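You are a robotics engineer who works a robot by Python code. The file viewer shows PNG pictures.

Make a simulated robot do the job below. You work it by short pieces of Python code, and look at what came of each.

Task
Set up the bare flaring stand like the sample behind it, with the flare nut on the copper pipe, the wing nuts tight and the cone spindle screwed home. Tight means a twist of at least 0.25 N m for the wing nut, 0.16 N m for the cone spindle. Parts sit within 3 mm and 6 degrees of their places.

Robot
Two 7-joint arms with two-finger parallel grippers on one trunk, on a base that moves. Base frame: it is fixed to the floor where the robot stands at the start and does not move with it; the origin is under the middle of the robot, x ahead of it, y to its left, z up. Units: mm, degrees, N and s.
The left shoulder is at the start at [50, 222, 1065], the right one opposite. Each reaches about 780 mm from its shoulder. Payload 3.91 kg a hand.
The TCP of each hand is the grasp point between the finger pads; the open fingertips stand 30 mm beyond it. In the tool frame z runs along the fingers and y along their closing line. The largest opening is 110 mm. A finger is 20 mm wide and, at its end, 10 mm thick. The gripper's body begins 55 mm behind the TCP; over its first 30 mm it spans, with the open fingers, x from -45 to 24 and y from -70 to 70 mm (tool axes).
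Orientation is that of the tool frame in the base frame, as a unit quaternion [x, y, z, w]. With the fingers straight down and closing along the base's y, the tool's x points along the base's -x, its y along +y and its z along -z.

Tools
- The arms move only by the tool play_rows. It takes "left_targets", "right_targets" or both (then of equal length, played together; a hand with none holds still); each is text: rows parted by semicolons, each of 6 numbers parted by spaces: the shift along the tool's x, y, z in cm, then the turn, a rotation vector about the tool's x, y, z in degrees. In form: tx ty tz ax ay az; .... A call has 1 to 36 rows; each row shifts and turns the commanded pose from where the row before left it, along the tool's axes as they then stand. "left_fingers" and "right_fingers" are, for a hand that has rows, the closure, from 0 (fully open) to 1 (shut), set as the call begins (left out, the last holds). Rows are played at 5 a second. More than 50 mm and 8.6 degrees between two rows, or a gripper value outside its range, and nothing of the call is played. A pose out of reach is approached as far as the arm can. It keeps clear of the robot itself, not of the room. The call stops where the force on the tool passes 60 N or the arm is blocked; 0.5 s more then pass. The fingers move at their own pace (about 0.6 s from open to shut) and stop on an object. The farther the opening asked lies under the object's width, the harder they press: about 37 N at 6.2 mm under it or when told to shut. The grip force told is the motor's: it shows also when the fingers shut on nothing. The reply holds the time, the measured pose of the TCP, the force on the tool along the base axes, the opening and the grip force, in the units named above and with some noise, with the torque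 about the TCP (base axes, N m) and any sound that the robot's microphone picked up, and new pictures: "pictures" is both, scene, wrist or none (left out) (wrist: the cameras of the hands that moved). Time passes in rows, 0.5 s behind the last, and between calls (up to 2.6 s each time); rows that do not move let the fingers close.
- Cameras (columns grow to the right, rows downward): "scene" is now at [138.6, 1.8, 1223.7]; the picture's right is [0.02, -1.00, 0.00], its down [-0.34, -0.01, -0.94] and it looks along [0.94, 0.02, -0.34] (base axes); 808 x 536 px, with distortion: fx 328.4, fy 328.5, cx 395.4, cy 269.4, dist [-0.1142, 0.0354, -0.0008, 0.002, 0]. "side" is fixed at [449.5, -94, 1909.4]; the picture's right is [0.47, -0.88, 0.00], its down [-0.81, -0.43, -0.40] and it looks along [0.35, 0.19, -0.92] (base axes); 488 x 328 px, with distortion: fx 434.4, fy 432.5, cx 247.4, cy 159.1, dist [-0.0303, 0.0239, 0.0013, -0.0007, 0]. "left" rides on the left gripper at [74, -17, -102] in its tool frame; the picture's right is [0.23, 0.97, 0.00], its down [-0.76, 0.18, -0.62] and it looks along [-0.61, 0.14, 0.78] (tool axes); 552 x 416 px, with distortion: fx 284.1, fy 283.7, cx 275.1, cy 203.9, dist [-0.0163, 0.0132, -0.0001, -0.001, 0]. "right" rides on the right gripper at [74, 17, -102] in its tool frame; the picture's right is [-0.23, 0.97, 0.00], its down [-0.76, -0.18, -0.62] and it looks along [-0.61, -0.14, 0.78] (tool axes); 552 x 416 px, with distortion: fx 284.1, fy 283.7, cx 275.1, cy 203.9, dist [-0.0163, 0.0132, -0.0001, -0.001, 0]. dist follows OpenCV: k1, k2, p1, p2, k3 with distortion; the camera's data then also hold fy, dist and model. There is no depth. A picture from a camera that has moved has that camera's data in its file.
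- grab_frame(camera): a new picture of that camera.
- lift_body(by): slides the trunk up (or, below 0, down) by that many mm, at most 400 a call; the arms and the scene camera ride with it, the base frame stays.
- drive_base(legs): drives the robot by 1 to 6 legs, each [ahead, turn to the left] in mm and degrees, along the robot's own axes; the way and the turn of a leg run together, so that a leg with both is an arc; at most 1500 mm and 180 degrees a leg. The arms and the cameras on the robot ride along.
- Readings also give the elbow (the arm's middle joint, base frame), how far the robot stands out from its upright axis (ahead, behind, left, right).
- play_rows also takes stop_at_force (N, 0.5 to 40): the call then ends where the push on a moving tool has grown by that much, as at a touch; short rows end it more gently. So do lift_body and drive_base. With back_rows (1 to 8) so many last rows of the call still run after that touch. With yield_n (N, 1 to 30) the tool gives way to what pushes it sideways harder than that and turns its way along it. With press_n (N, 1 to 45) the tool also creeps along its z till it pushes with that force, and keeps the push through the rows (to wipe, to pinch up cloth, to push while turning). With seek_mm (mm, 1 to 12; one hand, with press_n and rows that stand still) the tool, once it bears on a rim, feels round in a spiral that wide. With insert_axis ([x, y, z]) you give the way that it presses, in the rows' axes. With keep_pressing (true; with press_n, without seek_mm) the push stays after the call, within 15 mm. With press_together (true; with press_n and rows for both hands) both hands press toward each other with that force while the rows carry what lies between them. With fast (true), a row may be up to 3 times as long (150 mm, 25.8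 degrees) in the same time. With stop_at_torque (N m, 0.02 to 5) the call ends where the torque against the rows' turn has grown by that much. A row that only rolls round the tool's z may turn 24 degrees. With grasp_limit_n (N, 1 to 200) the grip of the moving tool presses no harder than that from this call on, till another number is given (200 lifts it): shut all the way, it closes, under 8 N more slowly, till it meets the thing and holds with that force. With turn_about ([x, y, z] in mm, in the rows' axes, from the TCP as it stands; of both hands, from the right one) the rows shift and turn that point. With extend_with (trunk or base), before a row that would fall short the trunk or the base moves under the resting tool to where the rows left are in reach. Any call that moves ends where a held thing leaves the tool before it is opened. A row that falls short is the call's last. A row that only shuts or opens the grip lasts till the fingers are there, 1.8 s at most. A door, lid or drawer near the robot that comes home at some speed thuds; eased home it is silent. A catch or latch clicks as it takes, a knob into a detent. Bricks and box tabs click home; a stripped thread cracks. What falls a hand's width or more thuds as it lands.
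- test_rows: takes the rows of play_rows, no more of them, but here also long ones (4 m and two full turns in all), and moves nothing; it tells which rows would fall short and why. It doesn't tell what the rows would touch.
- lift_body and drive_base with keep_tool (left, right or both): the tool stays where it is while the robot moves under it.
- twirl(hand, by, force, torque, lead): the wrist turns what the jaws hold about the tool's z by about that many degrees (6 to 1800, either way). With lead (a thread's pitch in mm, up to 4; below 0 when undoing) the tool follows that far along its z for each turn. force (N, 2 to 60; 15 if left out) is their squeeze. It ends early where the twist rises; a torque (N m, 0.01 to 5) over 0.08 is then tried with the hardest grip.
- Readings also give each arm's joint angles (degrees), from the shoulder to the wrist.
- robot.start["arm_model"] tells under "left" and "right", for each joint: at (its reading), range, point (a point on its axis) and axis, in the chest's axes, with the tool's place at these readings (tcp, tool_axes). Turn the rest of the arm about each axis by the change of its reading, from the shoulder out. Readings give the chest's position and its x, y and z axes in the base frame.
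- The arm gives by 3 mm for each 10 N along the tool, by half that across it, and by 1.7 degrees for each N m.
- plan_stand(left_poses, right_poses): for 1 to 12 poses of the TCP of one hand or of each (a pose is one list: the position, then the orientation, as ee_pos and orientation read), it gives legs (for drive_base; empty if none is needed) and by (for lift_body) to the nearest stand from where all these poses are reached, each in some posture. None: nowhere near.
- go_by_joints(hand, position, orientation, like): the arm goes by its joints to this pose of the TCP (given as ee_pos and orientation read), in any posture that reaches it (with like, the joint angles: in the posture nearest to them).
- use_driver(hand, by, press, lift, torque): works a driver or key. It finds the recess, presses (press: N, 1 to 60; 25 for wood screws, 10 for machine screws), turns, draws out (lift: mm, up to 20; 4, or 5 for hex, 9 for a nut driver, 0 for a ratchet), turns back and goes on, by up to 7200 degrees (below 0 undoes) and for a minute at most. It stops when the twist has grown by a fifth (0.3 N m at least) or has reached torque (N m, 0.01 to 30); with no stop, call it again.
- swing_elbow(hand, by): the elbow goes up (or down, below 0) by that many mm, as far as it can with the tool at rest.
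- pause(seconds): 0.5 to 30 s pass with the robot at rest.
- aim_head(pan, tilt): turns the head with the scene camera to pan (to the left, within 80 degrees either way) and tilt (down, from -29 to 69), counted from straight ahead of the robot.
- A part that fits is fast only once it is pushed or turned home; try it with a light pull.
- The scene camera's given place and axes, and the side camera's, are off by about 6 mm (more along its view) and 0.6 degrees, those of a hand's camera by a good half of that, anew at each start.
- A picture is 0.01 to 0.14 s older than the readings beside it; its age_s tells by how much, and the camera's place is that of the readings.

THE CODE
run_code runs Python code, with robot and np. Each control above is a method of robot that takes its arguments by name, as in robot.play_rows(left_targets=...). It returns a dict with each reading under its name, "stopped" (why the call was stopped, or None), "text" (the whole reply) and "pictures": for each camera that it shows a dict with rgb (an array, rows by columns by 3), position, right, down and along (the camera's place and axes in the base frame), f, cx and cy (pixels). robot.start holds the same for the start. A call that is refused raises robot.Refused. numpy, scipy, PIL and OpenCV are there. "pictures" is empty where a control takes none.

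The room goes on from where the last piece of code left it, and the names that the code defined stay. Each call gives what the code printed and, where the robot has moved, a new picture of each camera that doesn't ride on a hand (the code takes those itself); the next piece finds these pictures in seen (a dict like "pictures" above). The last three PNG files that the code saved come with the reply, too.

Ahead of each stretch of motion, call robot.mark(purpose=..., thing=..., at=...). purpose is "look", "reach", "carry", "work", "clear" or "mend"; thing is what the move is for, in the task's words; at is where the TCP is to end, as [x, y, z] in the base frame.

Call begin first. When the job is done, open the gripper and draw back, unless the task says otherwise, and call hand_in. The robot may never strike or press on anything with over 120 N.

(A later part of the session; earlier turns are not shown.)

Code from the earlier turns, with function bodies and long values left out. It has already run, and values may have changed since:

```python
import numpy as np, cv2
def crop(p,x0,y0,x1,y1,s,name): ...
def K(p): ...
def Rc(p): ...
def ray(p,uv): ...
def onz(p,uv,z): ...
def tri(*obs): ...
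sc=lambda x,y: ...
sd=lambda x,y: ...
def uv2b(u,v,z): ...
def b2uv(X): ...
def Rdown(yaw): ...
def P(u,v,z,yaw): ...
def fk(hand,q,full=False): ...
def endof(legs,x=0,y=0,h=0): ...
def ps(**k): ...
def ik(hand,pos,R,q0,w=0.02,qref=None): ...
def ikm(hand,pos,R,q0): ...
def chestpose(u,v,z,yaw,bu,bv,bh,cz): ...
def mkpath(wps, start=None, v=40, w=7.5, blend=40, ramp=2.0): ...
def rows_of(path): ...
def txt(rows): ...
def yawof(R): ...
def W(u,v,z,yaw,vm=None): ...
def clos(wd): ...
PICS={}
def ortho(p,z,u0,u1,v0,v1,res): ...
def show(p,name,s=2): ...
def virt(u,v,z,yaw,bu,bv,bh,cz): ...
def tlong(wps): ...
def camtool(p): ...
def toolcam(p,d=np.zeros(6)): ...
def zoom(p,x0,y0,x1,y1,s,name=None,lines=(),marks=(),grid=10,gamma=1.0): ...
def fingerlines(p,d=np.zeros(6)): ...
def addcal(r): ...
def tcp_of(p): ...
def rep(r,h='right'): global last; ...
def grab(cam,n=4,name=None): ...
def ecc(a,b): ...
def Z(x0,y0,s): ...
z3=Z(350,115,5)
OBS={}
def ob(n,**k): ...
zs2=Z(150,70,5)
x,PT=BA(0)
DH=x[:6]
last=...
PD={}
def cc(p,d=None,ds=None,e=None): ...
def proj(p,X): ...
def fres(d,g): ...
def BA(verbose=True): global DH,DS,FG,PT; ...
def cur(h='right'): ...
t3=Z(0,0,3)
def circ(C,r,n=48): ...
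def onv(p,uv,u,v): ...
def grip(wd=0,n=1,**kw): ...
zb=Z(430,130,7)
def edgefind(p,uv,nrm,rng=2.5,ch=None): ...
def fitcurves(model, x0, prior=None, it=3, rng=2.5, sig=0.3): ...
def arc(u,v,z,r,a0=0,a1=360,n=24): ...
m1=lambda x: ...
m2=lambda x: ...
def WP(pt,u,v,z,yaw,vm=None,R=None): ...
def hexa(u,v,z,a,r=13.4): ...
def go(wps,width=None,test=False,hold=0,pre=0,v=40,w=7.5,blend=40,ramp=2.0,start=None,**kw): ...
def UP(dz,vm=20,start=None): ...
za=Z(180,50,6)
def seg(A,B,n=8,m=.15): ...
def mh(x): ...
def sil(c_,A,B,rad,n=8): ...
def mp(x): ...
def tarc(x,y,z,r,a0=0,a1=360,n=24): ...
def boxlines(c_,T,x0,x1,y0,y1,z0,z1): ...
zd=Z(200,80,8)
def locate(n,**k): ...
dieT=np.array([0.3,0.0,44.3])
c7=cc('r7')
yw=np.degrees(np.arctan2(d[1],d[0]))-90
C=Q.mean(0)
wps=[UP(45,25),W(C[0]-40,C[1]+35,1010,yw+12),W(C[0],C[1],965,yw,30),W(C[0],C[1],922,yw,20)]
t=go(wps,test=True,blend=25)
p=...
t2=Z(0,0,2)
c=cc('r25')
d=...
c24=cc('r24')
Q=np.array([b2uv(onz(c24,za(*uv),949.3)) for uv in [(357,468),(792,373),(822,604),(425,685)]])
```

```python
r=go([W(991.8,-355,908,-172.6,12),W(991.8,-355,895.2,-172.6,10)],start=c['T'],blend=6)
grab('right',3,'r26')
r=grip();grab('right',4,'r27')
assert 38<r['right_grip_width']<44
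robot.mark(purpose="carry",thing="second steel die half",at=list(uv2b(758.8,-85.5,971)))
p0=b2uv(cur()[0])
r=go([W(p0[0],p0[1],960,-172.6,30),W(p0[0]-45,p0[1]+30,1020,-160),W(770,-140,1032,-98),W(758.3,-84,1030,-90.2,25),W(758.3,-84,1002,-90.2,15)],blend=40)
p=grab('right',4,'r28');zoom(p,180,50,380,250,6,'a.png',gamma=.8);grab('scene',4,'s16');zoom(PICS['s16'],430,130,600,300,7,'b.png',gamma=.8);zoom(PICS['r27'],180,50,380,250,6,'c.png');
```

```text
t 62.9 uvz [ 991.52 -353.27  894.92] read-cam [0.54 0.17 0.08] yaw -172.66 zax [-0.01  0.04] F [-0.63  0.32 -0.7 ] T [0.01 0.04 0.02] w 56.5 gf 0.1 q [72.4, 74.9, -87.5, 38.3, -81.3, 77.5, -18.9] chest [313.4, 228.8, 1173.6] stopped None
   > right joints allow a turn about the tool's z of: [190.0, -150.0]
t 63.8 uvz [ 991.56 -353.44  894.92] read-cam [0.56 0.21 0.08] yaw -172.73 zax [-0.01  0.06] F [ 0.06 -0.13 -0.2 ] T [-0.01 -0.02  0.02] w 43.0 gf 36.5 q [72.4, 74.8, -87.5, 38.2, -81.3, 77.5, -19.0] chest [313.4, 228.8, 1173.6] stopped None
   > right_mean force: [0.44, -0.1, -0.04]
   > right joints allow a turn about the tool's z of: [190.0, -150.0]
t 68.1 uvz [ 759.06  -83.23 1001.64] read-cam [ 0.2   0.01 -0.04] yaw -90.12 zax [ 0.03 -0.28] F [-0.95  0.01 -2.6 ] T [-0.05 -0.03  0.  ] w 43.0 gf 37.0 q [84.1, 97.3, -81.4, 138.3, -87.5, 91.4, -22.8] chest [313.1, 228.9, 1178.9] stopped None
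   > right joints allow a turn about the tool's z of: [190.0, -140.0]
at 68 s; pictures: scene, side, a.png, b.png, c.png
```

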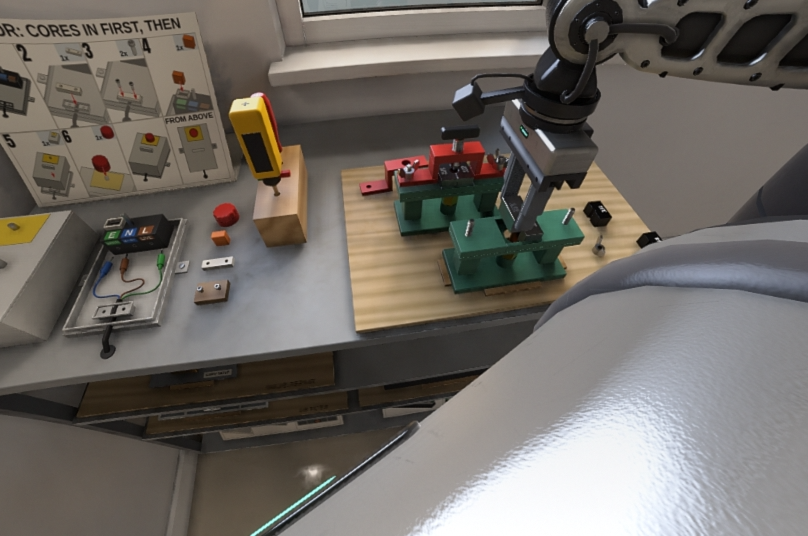

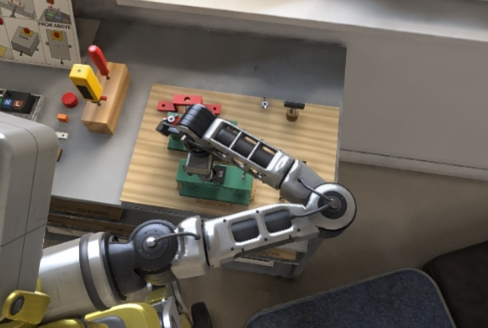

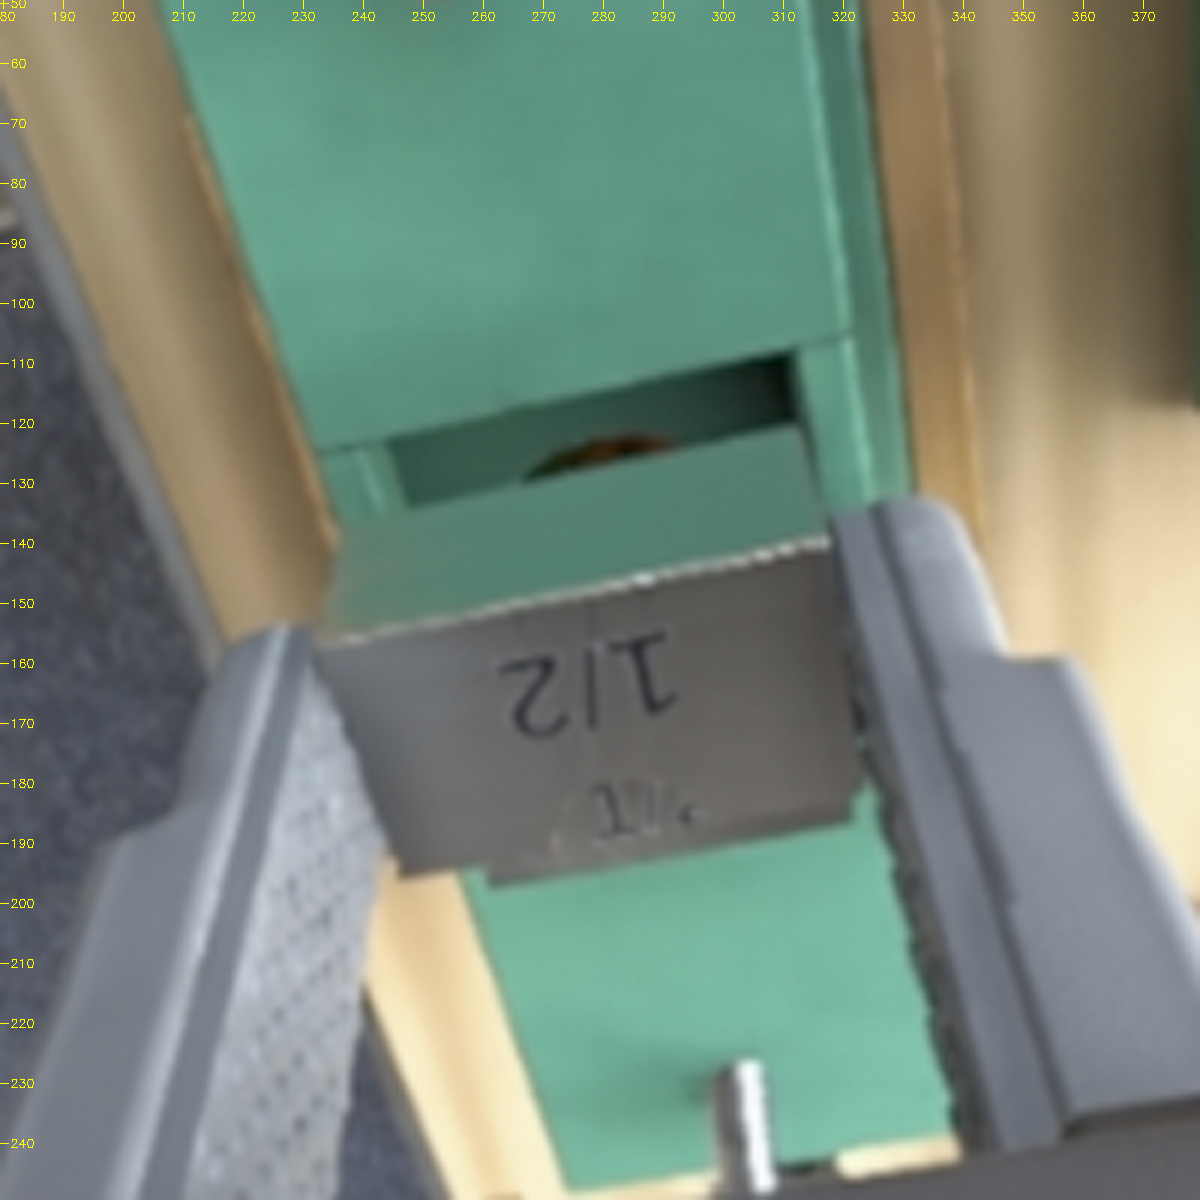

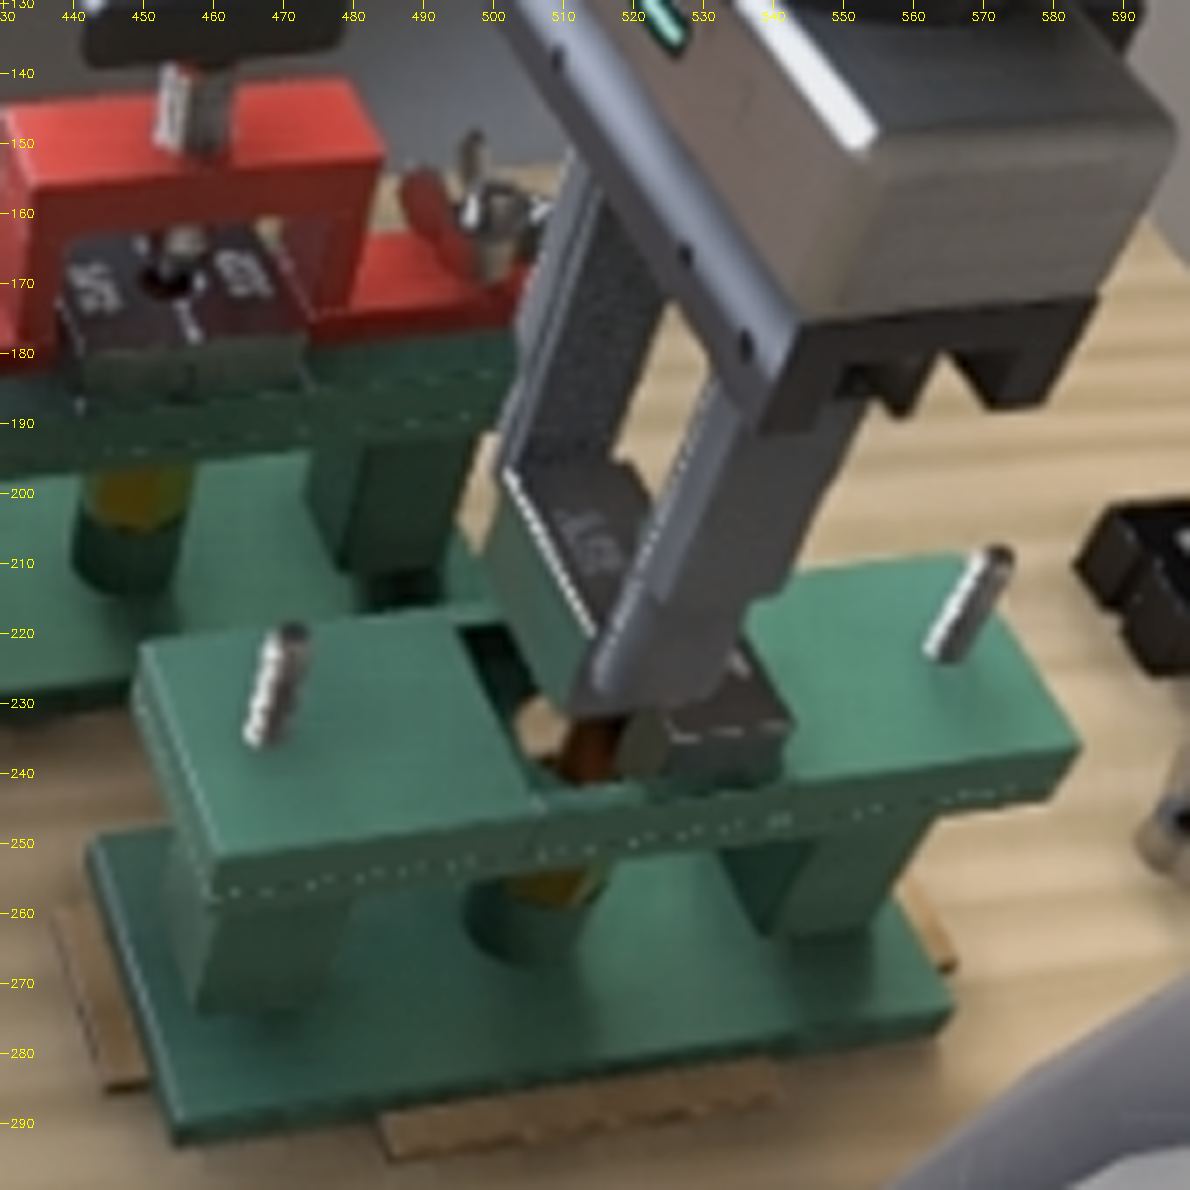

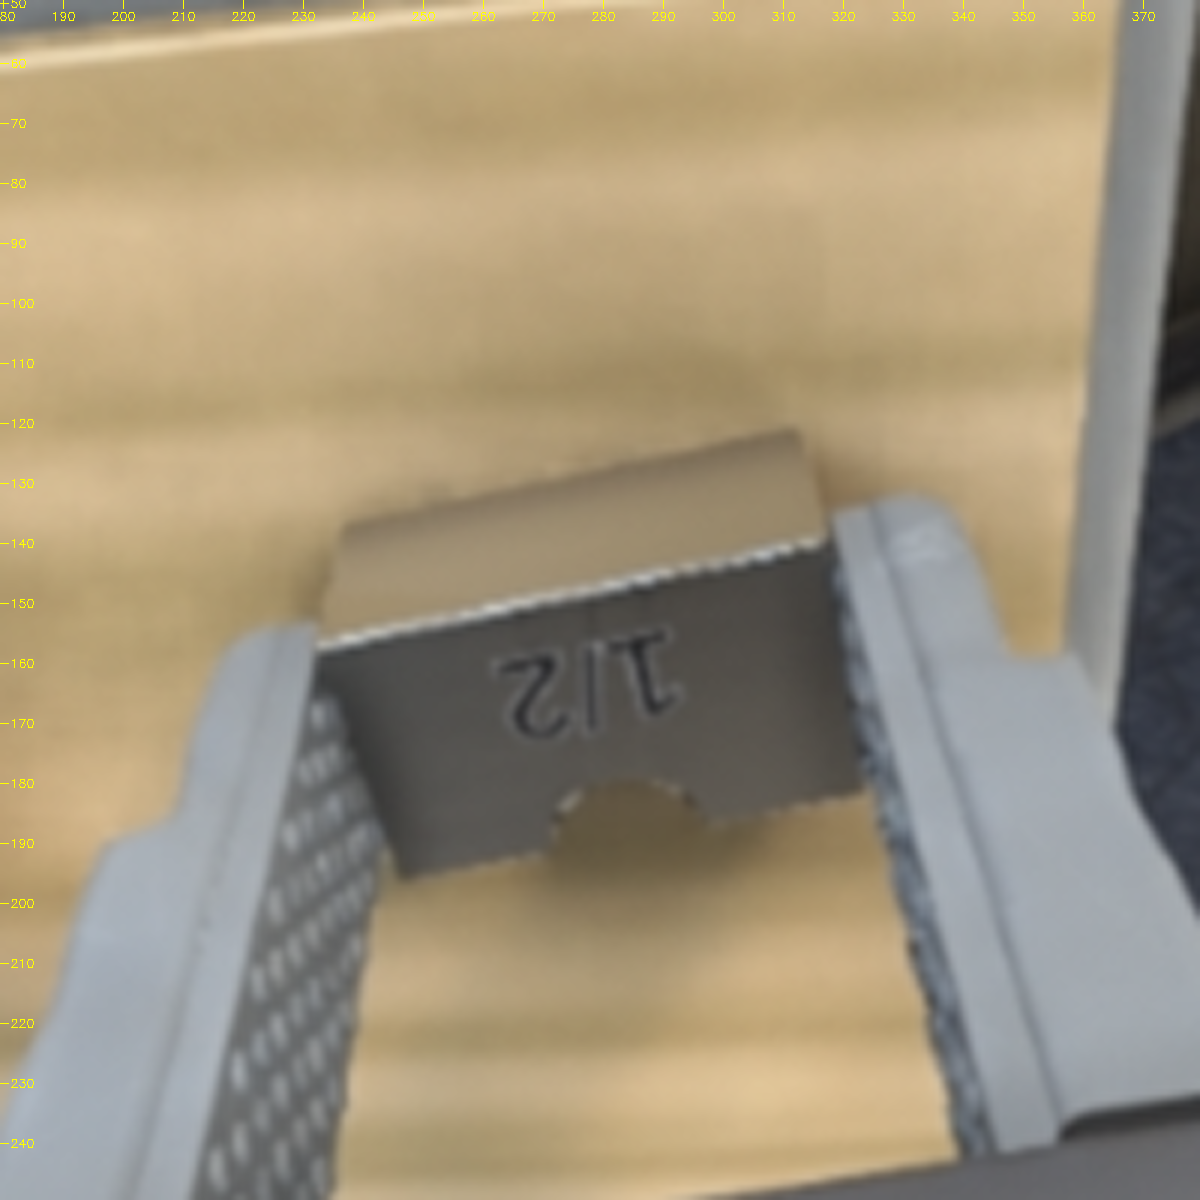

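```python
PT['d1c']=uv2b(779.41,-122.51,949.3);PT['d1d']=uv2b(736.69,-122.3,949.3)
c=locate('r28',pFL=za(360,446),pBL=za(799,346),tFR=za(566,1194),d1c=za(856,821),d1d=za(489,889))
s16=locate('s16',pFL=zb(533,790),pBL=zb(454,624),tFR=zb(1085,745),tFL=zb(216,857),tBL=zb(140,639),sL=zb(291,635),sR=zb(996,556))
P_,R_=c['T'];ct=toolcam(PICS['r28'],DH)
for zz in (20,21,22):
    Q=np.array([onz(ct,za(*uv),zz) for uv in [(312,647),(835,538),(871,793),(398,883)]]);print(zz,Q.mean(0),np.linalg.norm(Q[1]-Q[0]+Q[2]-Q[3])/2,np.linalg.norm(Q[0]-Q[3]+Q[1]-Q[2])/2,onz(ct,za(800,427),zz+22),onz(ct,za(341,523),zz+22))
X,e=tri((c,za(835,538)),(s16,zb(505,468)));print('corner',R_.inv().apply(X-P_),e)
X,e=tri((c,za(489,889)),(s16,zb(794,722)),(c24,za(425,685)));print('d1d',b2uv(X),e)
print('z from poses',cc('r26')['T'][0][2]-873.8)
```

```text
r28 corr [-0.86 -0.42 -0.24] res [ 0.47 -0.25 -0.4   0.08  0.24 -0.13  0.07  0.22 -0.42  0.12] [ 758.2   -83.66 1001.4 ]
s16 corr [-0.2   0.08 -0.28] res [-0.16  0.27  0.15 -0.22 -0.05 -0.17 -0.19  0.01  0.11  0.04  0.05  0.22
  0.06 -0.06] 
20 [ 0.35  0.25 20.  ] 43.14330853904159 24.901950824107747 [12.93 21.42 42.  ] [ 13.31 -21.08  42.  ]
21 [-0.26  0.13 21.  ] 43.49291686103702 25.103741774705597 [12.5  21.46 43.  ] [ 12.88 -21.33  43.  ]
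22 [-0.88  0.   22.  ] 43.84252518303246 25.30553272530344 [12.06 21.5  44.  ] [ 12.45 -21.58  44.  ]
corner [12.37 21.94 20.72] [0.060186797282279804, 0.06018679728240756]
d1d [ 736.67 -122.75  948.58] [0.16232826663170993, 0.011713082745395866, 0.15590446473431202]
z from poses 21.12046794900698
at 68 s; pictures: none, as the robot has not moved
```

```python
dieT=np.array([0.1,0.0,42.7])
r=go([WP(dieT,758.7,-83.8,952,-90.2,4),WP(dieT,758.7,-83.8,945,-90.2,4),WP(dieT,758.7,-85.6,941,-90.2,2.5),WP(dieT,758.7,-85.6,924.5,-90.2,3)],start=c['T'],stop_at_force=4,ramp=1,blend=1.5)
p=grab('right',4,'r29');zoom(p,180,50,380,250,6,'a.png',gamma=.8);grab('scene',4,'s17');zoom(PICS['s17'],430,130,600,300,7,'b.png',gamma=.8);
```

```text
t 71.3 uvz [759.26 -86.42 969.38] read-cam [ 0.65 -0.41 -0.08] yaw -90.16 zax [0.06 0.25] F [-0.84  1.24 -0.6 ] T [-0.05  0.02 -0.02] w 43.0 gf 37.0 q [79.6, 98.1, -85.4, 138.0, -93.2, 84.9, -23.8] chest [313.0, 228.9, 1178.9] stopped stopped in row 12 (right hand): the force on the tool changed by as much as was asked; the commanded pose now lies on the row's line, as far along as the tool got
   > right joints allow a turn about the tool's z of: [190.0, -140.0]
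   > stopped in row 12 (right hand): the force on the tool changed by as much as was asked; the commanded pose now lies on the row's line, as far along as the tool got
at 71 s; pictures: scene, side, a.png, b.png
```

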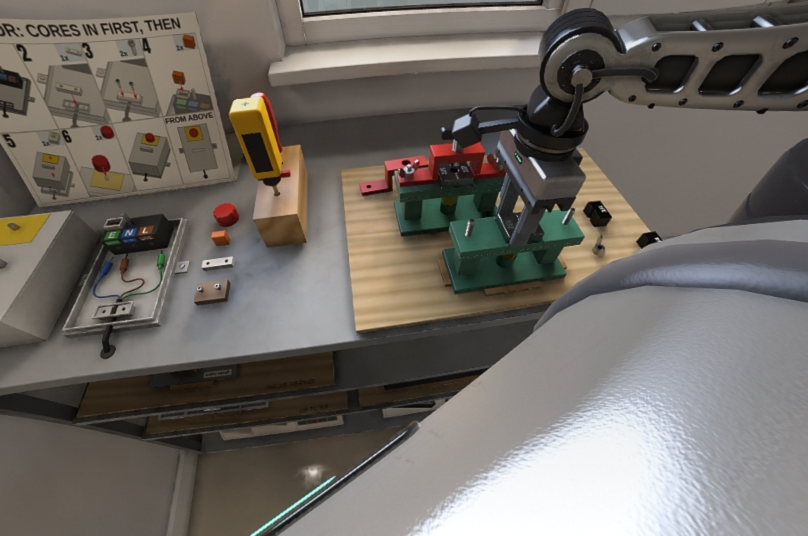

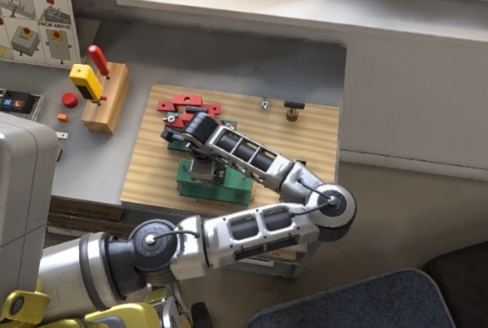

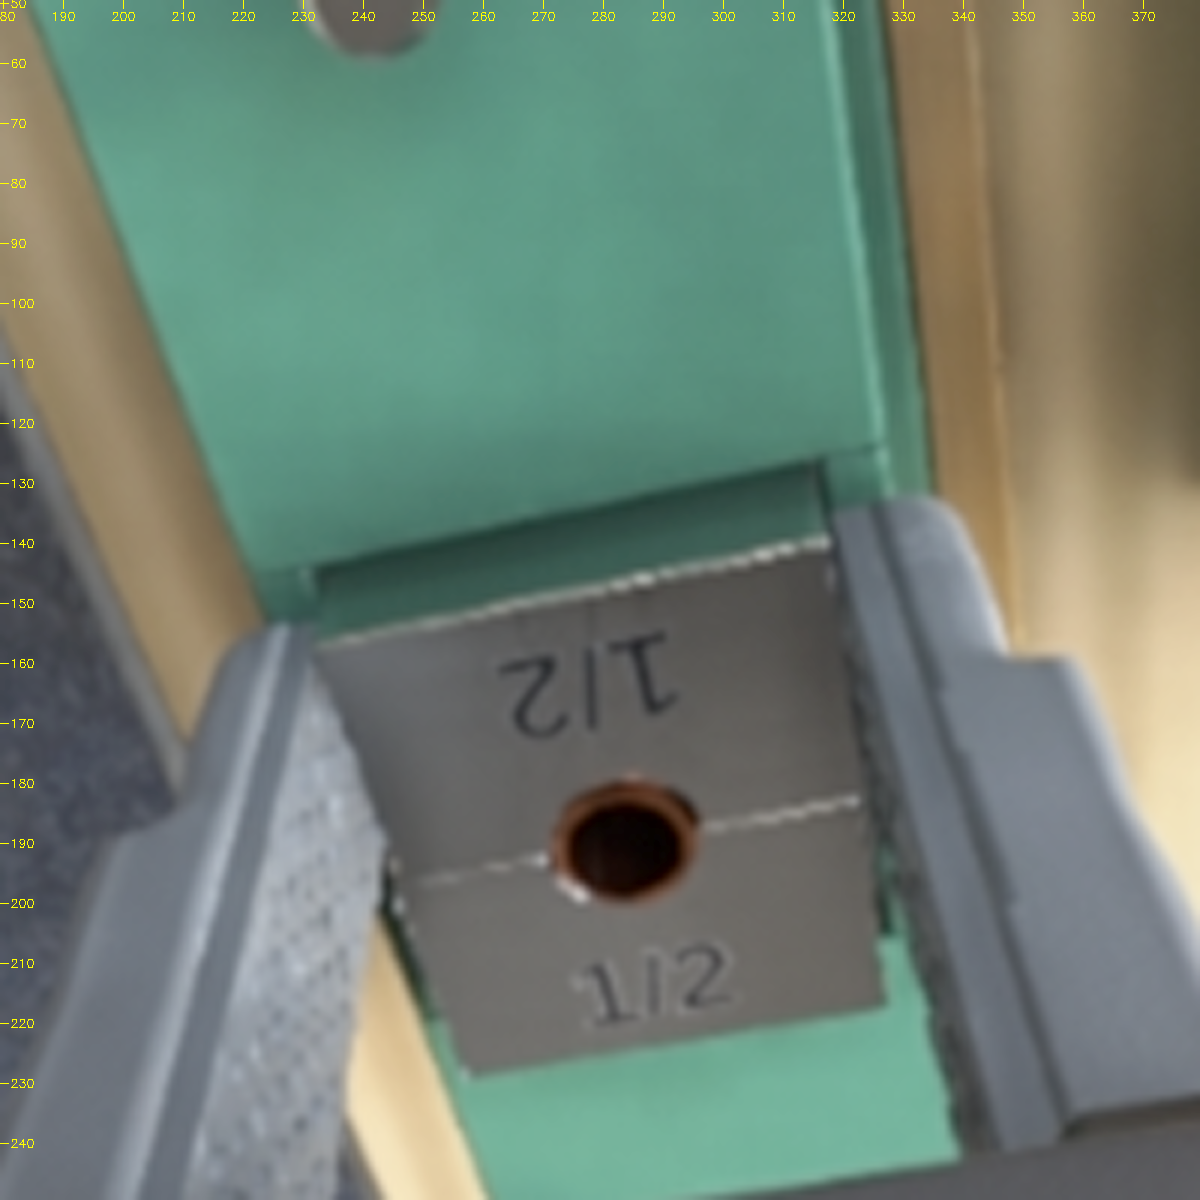

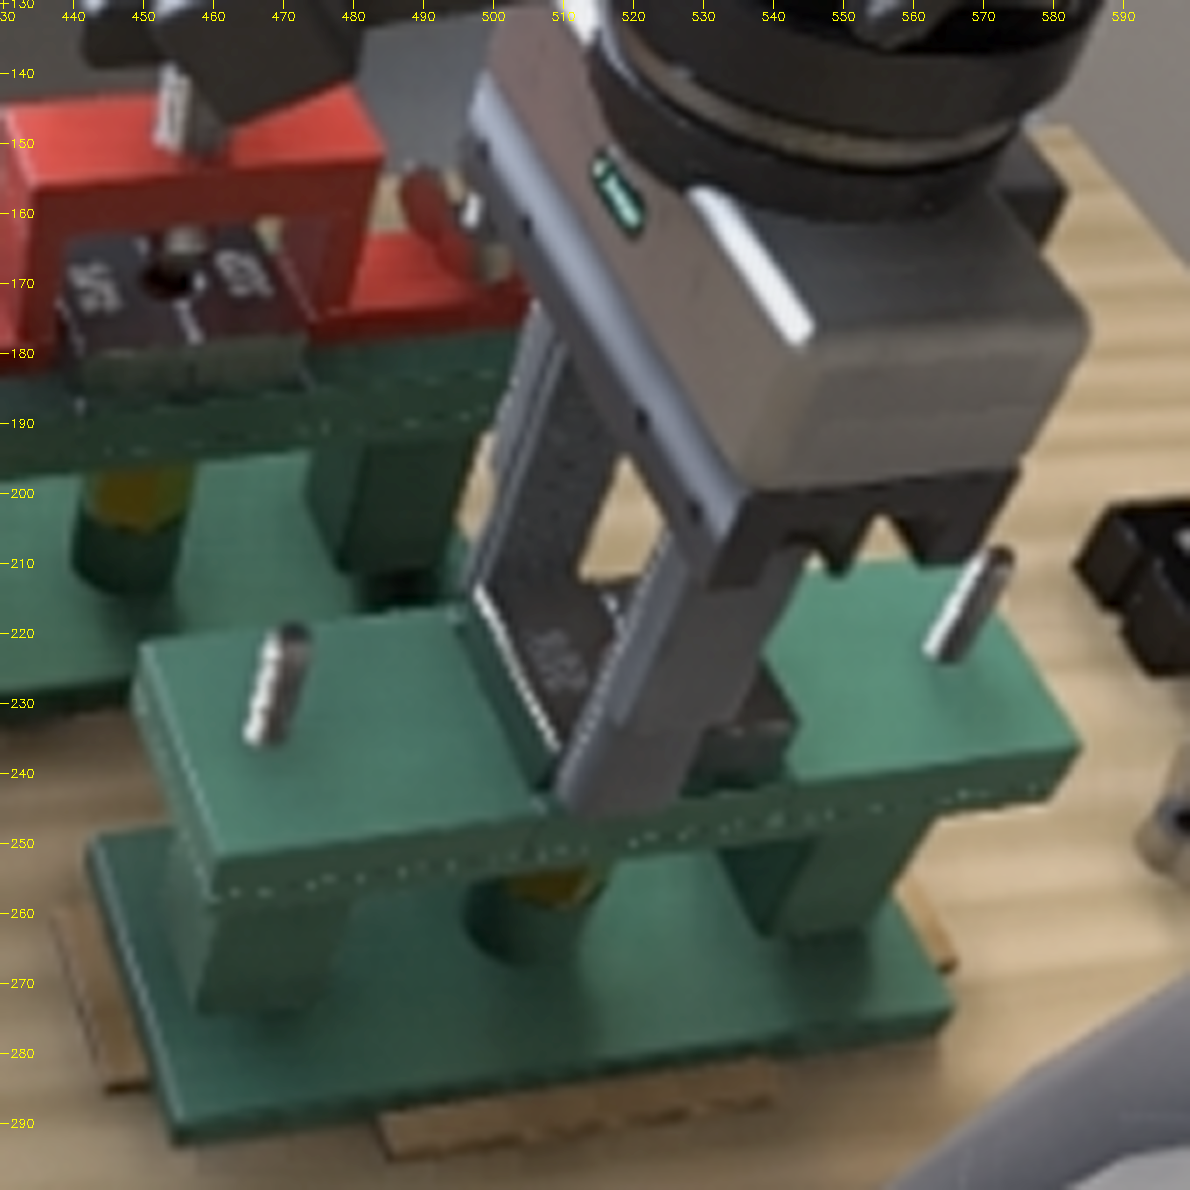

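```python
c4=cc('r4');c3=cc('s3')
for nm,a,b in [('holeL',t3(1358,60),z3(96,356)),('holeC',t3(1389,277),z3(283,236)),('topFL',t3(1360,190),z3(184,279)),('topBL',t3(1440,167),z3(174,229)),('footFL',t3(1321,22),z3(62,389)),('sampleStudL',t3(1197,349),z3(297,252))]:
    X,e=tri((c4,a),(c3,b));print(nm,b2uv(X),e)
print(b2uv(onz(c4,t3(1358,60),860)),b2uv(onz(c4,t3(1328,398),860)),b2uv(onz(c4,t3(1389,277),901)))
print('T top',onv(cc('s0'),sc(396,99),884,-38),onv(cc('s2'),zs2(340,78),890,-38))
print([b2uv(onz(c4,t3(*uv),968)) for uv in [(1172,303),(1233,395)]], last['right_elbow'])
```

```text
holeL [969.    91.54 863.3 ] [0.19454050900217587, 0.1945405090022746]
holeC [974.58  20.39 903.83] [0.47432216152252027, 0.47432216152250295]
topFL [956.61  57.9  904.45] [1.0952659083999448, 1.0952659083998966]
topBL [983.86  58.87 905.21] [0.3532833331108691, 0.35328333311079885]
footFL [954.01 106.34 862.12] [0.2223510127957122, 0.22235101279571878]
sampleStudL [879.45  35.4  968.6 ] [1.3434086012441921, 1.343408601244103]
[970.69  90.66 860.  ] [981.59 -53.47 860.  ] [975.95  19.66 901.  ]
T top [ 884.02  -39.15 1025.63] [ 889.99  -40.92 1021.54]
[array([870.18,  54.25, 968.  ]), array([892.63,  16.84, 968.  ])] [703.5, -116.4, 1183.7]
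at 71 s; pictures: none, as the robot has not moved
```

```python
robot.mark(purpose="clear",thing="second steel die half",at=list(uv2b(759,-86,1003)))
r=go([UP(34)],width=54,pre=1);grab('right',4,'r30')
wps=[W(775,-70,1085,-90),W(975,20,1085,-85.7),W(975,20,990,-85.7),W(975,20,950,-85.7,20)]
t=go(wps,test=True)
assert 'every row' in t['text']
robot.mark(purpose="reach",thing="red yoke",at=list(uv2b(975,20,919)))
r=go(wps,width=44,blend=40);print(r['right_elbow'])
p=grab('right',4,'r31');grab('scene',4,'s18');show(p,'a.png',3);zoom(PICS['r30'],180,50,380,250,6,'b.png',gamma=.8);zoom(PICS['s18'],330,40,530,240,6,'c.png');
```

```text
t 72.8 uvz [ 759.28  -84.98 1002.18] read-cam [ 0.11 -0.62  0.12] yaw -90.13 zax [0.07 0.28] F [-0.02  1.17  0.  ] T [-0.03  0.01  0.  ] w 53.9 gf 0.0 q [82.8, 98.1, -80.0, 138.1, -87.1, 91.0, -23.8] chest [313.0, 229.0, 1178.9] stopped None
   > right joints allow a turn about the tool's z of: [190.0, -140.0]
13 every row is in reach
t 75.9 uvz [974.38  18.23 950.27] read-cam [ 0.04 -0.82  0.43] yaw -85.83 zax [-0.19 -0.07] F [ 0.09 -0.03  0.  ] T [ 0.    0.04 -0.04] w 43.6 gf 0.0 q [78.3, 55.2, -79.9, 81.2, -96.5, 89.7, -42.8] chest [313.0, 228.9, 1178.8] stopped None
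   > right joints allow a turn about the tool's z of: [210.0, -130.0]
[800.1, 73.0, 1144.3]
at 76 s; pictures: scene, side, a.png, b.png, c.png
```

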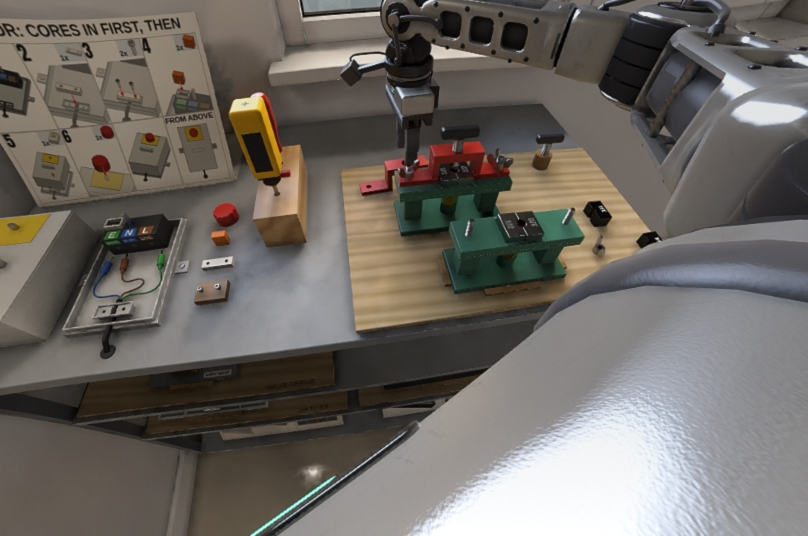

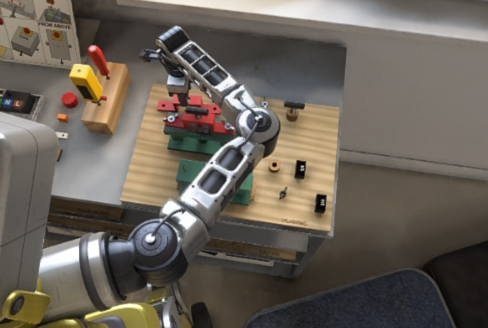

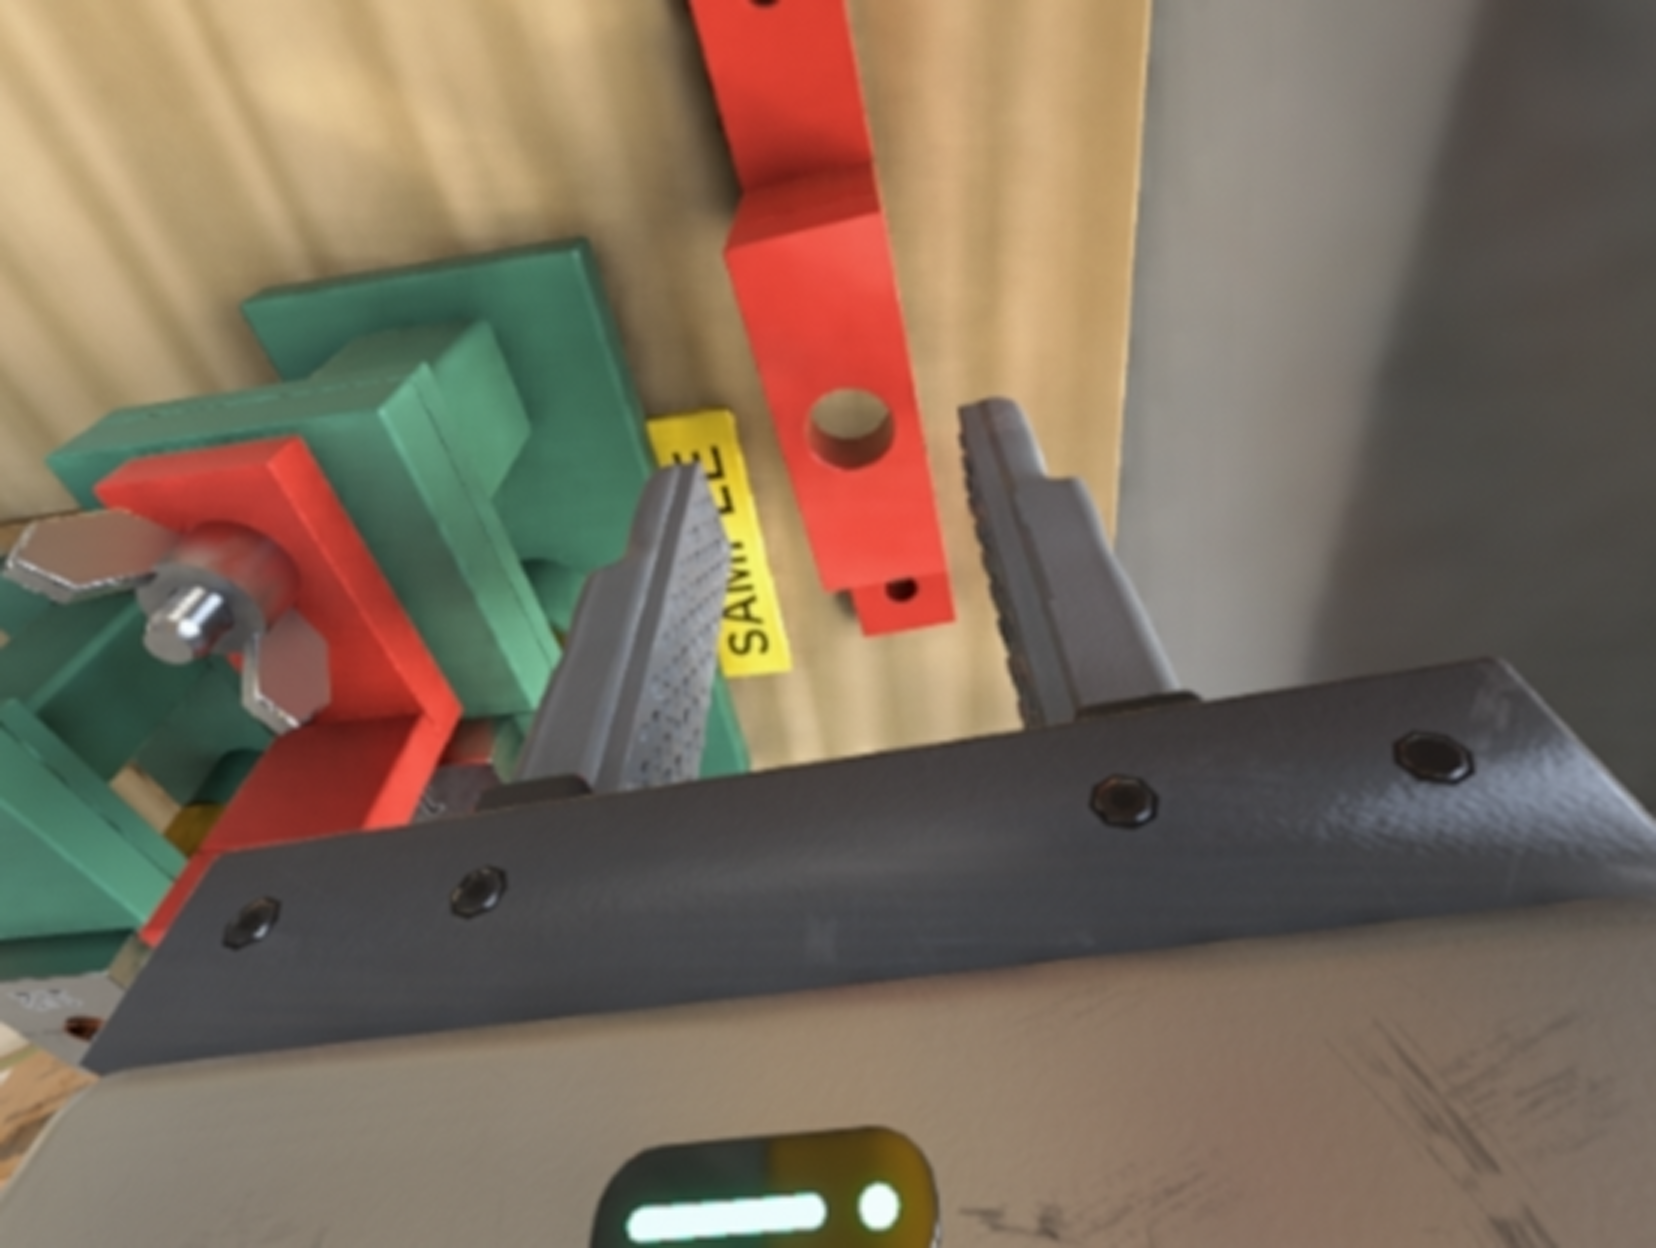

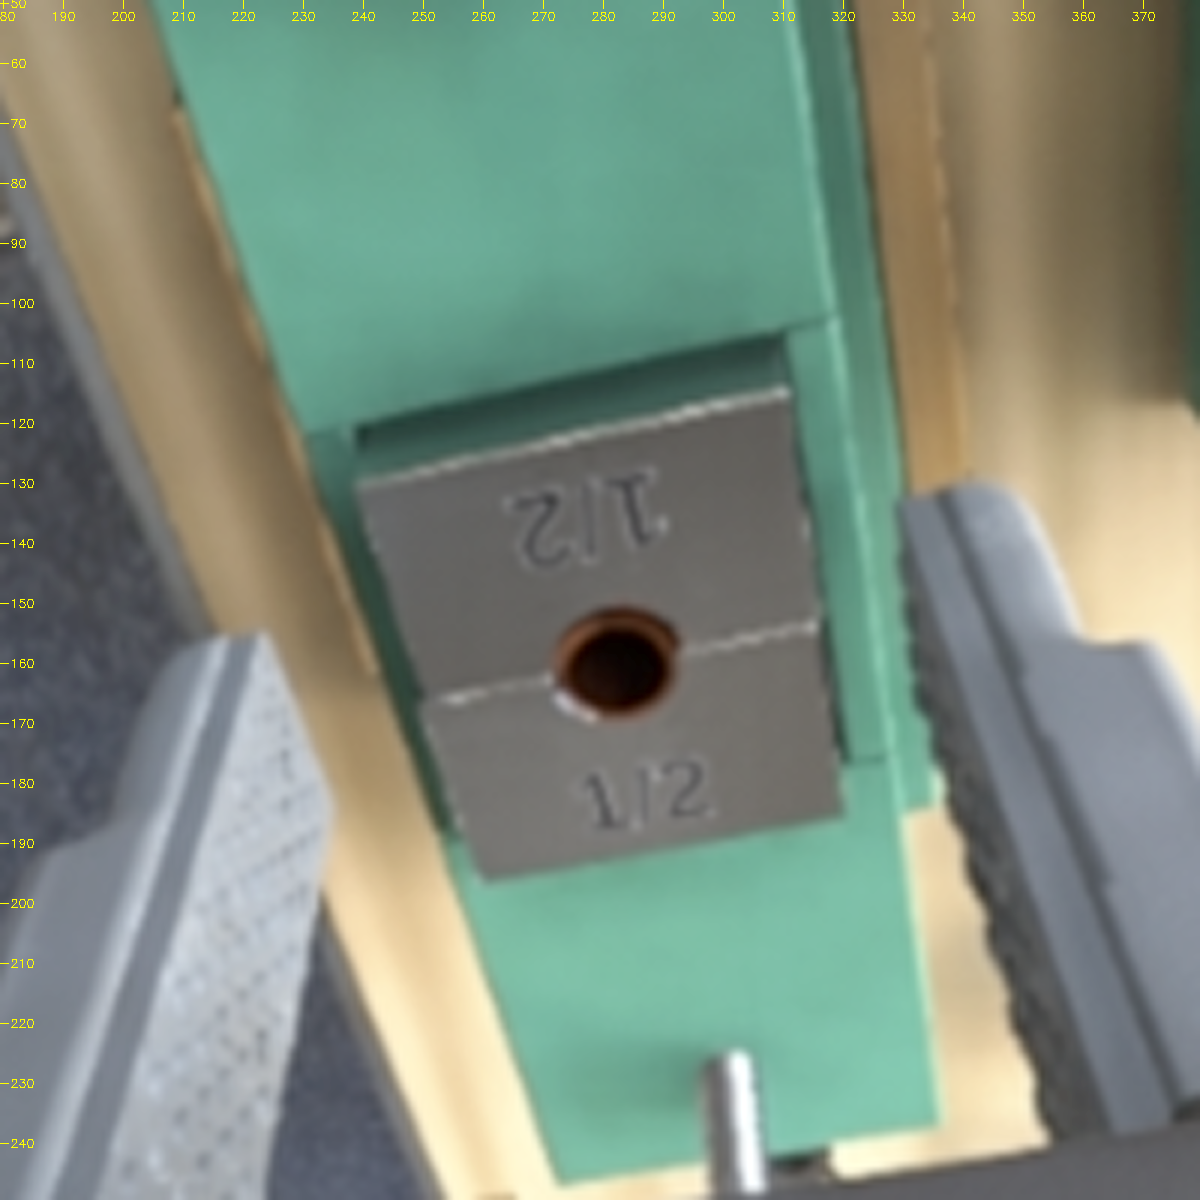

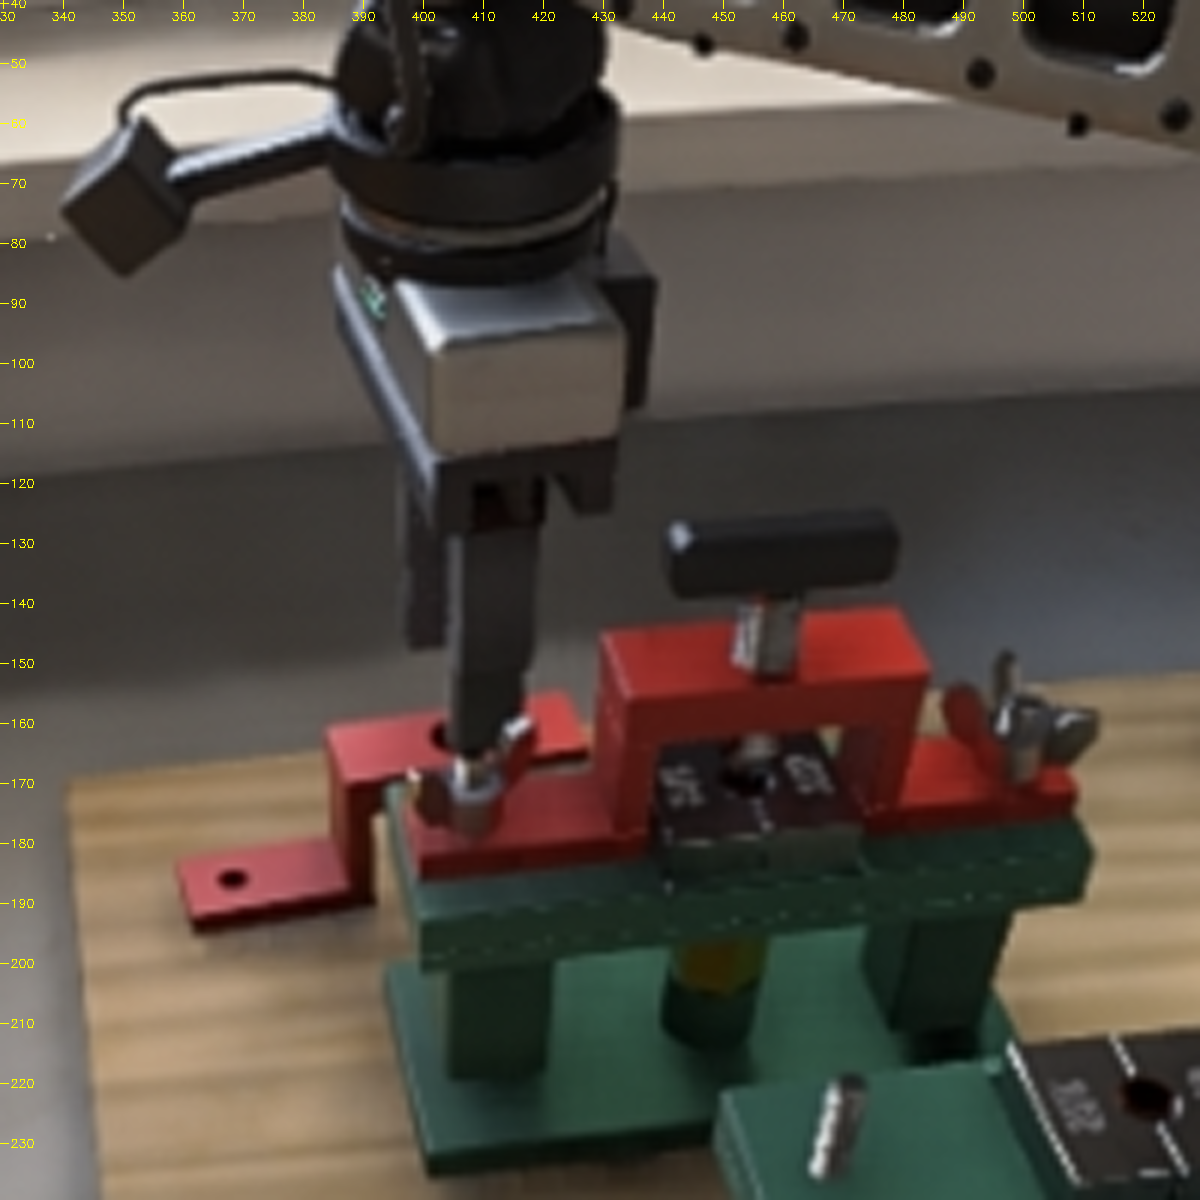

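```python
z18s=Z(330,40,6)
ob('r31',yC=t3(850.5,428),yR=t3(901,590),yFL=t3(725,251),yBL=t3(885,212),yFR=t3(825,590),yBR=t3(948,571),yfFR=t3(863,637),yfBR=t3(957,622),spL=t3(170,638))
ob('r4',yC=t3(1389,277),yR=t3(1328,398),yL=t3(1358,60),yBL=t3(1441,167),yBR=t3(1416,358),yFR=t3(1344,373),yfFR=t3(1295,431),yfBR=t3(1355,419),spL=t3(1198,349))
ob('s3',yL=z3(96,356),yC=z3(283,236),yBL=z3(174,229),spL=z3(297,252))
ob('s18',yL=z18s(233,879),yBL=z18s(325,727),yBR=z18s(566,690),yFL=z18s(343,783),tBL=z18s(725,1095),sL=z18s(850,1088))
BA(False)
for a in ['sL','sR','yC','yL','yR','yFL','yBL','yFR','yBR','yfFR','yfBR','spL']: print(a,b2uv(PT[a]))
c=cc('r31');c4=cc('r4');print(b2uv(c['T'][0]),PD['r31'])
def YK(x,a,b,z):
    t=np.radians(x[3]);return uv2b(x[0]+a*np.cos(t)-b*np.sin(t),x[1]+a*np.sin(t)+b*np.cos(t),x[2]+z)
def arcX(X,r,*a): return arc(*b2uv(X),r,*a)
def my(x):
    hw,hl,rc,zf,hs,rs,fl=x[4:];o=[]
    for c_ in (c,c4):
        o+=[(c_,seg(YK(x,hw,hl,0),YK(x,hw,-hl,0))),(c_,arcX(YK(x,0,0,0),rc)),(c_,arcX(YK(x,0,-hs,zf),rs,0,360,12)),(c_,seg(YK(x,hw,-fl,zf),YK(x,-hw,-fl,zf))),(c_,seg(YK(x,hw,hl,0),YK(x,-hw,hl,0)))]
    o+=[(c,seg(YK(x,-hw,hl,0),YK(x,-hw,-hl,0))),(c4,arcX(YK(x,0,hs,zf),rs,0,360,12)),(c,seg(YK(x,hw,hl+5,zf),YK(x,hw,hs-5,zf))),(c,arcX(YK(x,0,hs,zf),rs,240,290,4))]
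    return o
xy=fitcurves(my,np.r_[b2uv(PT['yC']),4.3,14.2,39,8.2,-41,72.2,4.6,87]);print(xy,fitcurves.info)
zoom(c,210,0,340,230,6,'a.png',[proj(c,X) for c_,X in my(xy) if c_ is c]);zoom(c4,420,0,500,150,9,'b.png',[proj(c4,X) for c_,X in my(xy) if c_ is c4]);
```

```text
cost 148.17807377710133 rms 0.27992011781928317 finger [-0.21  0.44 -0.6   0.3   0.13  0.68 -0.19  0.03  0.08  0.18  0.6  -1.71
  0.24 -0.85  1.04 -0.25 -0.25 -0.18 -0.8   0.48 -0.17  0.06]
[ 2.04 -1.39 -1.26  0.17 -0.15  0.02  3.11  3.84 11.38  0.17 -0.2   0.37
  0.95 -0.17  0.06] [0.32 0.19 0.67 0.07 0.09 0.07 0.94 1.3  1.01 0.13 0.1  0.1  0.15 0.09
 0.49]
sL [758.61 -25.66 965.4 ]
sR [ 758.5  -169.98  964.95]
yC [976.27  19.65 901.64]
yL [970.99  90.97 860.62]
yR [981.36 -52.72 861.32]
yFL [959.69  56.14 902.21]
yBL [987.41  57.86 901.37]
yFR [965.13 -18.57 902.28]
yBR [992.81 -17.08 903.01]
yfFR [968.33 -68.65 860.98]
yfBR [996.43 -67.33 860.91]
spL [881.79  34.19 965.07]
[973.73  18.91 950.98] [-0.84  0.42  0.71 -0.01 -0.   -0.  ]
[975.93  19.55 902.28   4.3   13.77  37.87   8.63 -40.26  71.77   4.21
  86.86] (0.32, [1.0, 0.96, 1.0, 1.0, 1.0, 1.0, 1.0, 1.0, 1.0, 1.0, 1.0, 1.0, 1.0, 1.0])
at 76 s; pictures: a.png, b.png
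```

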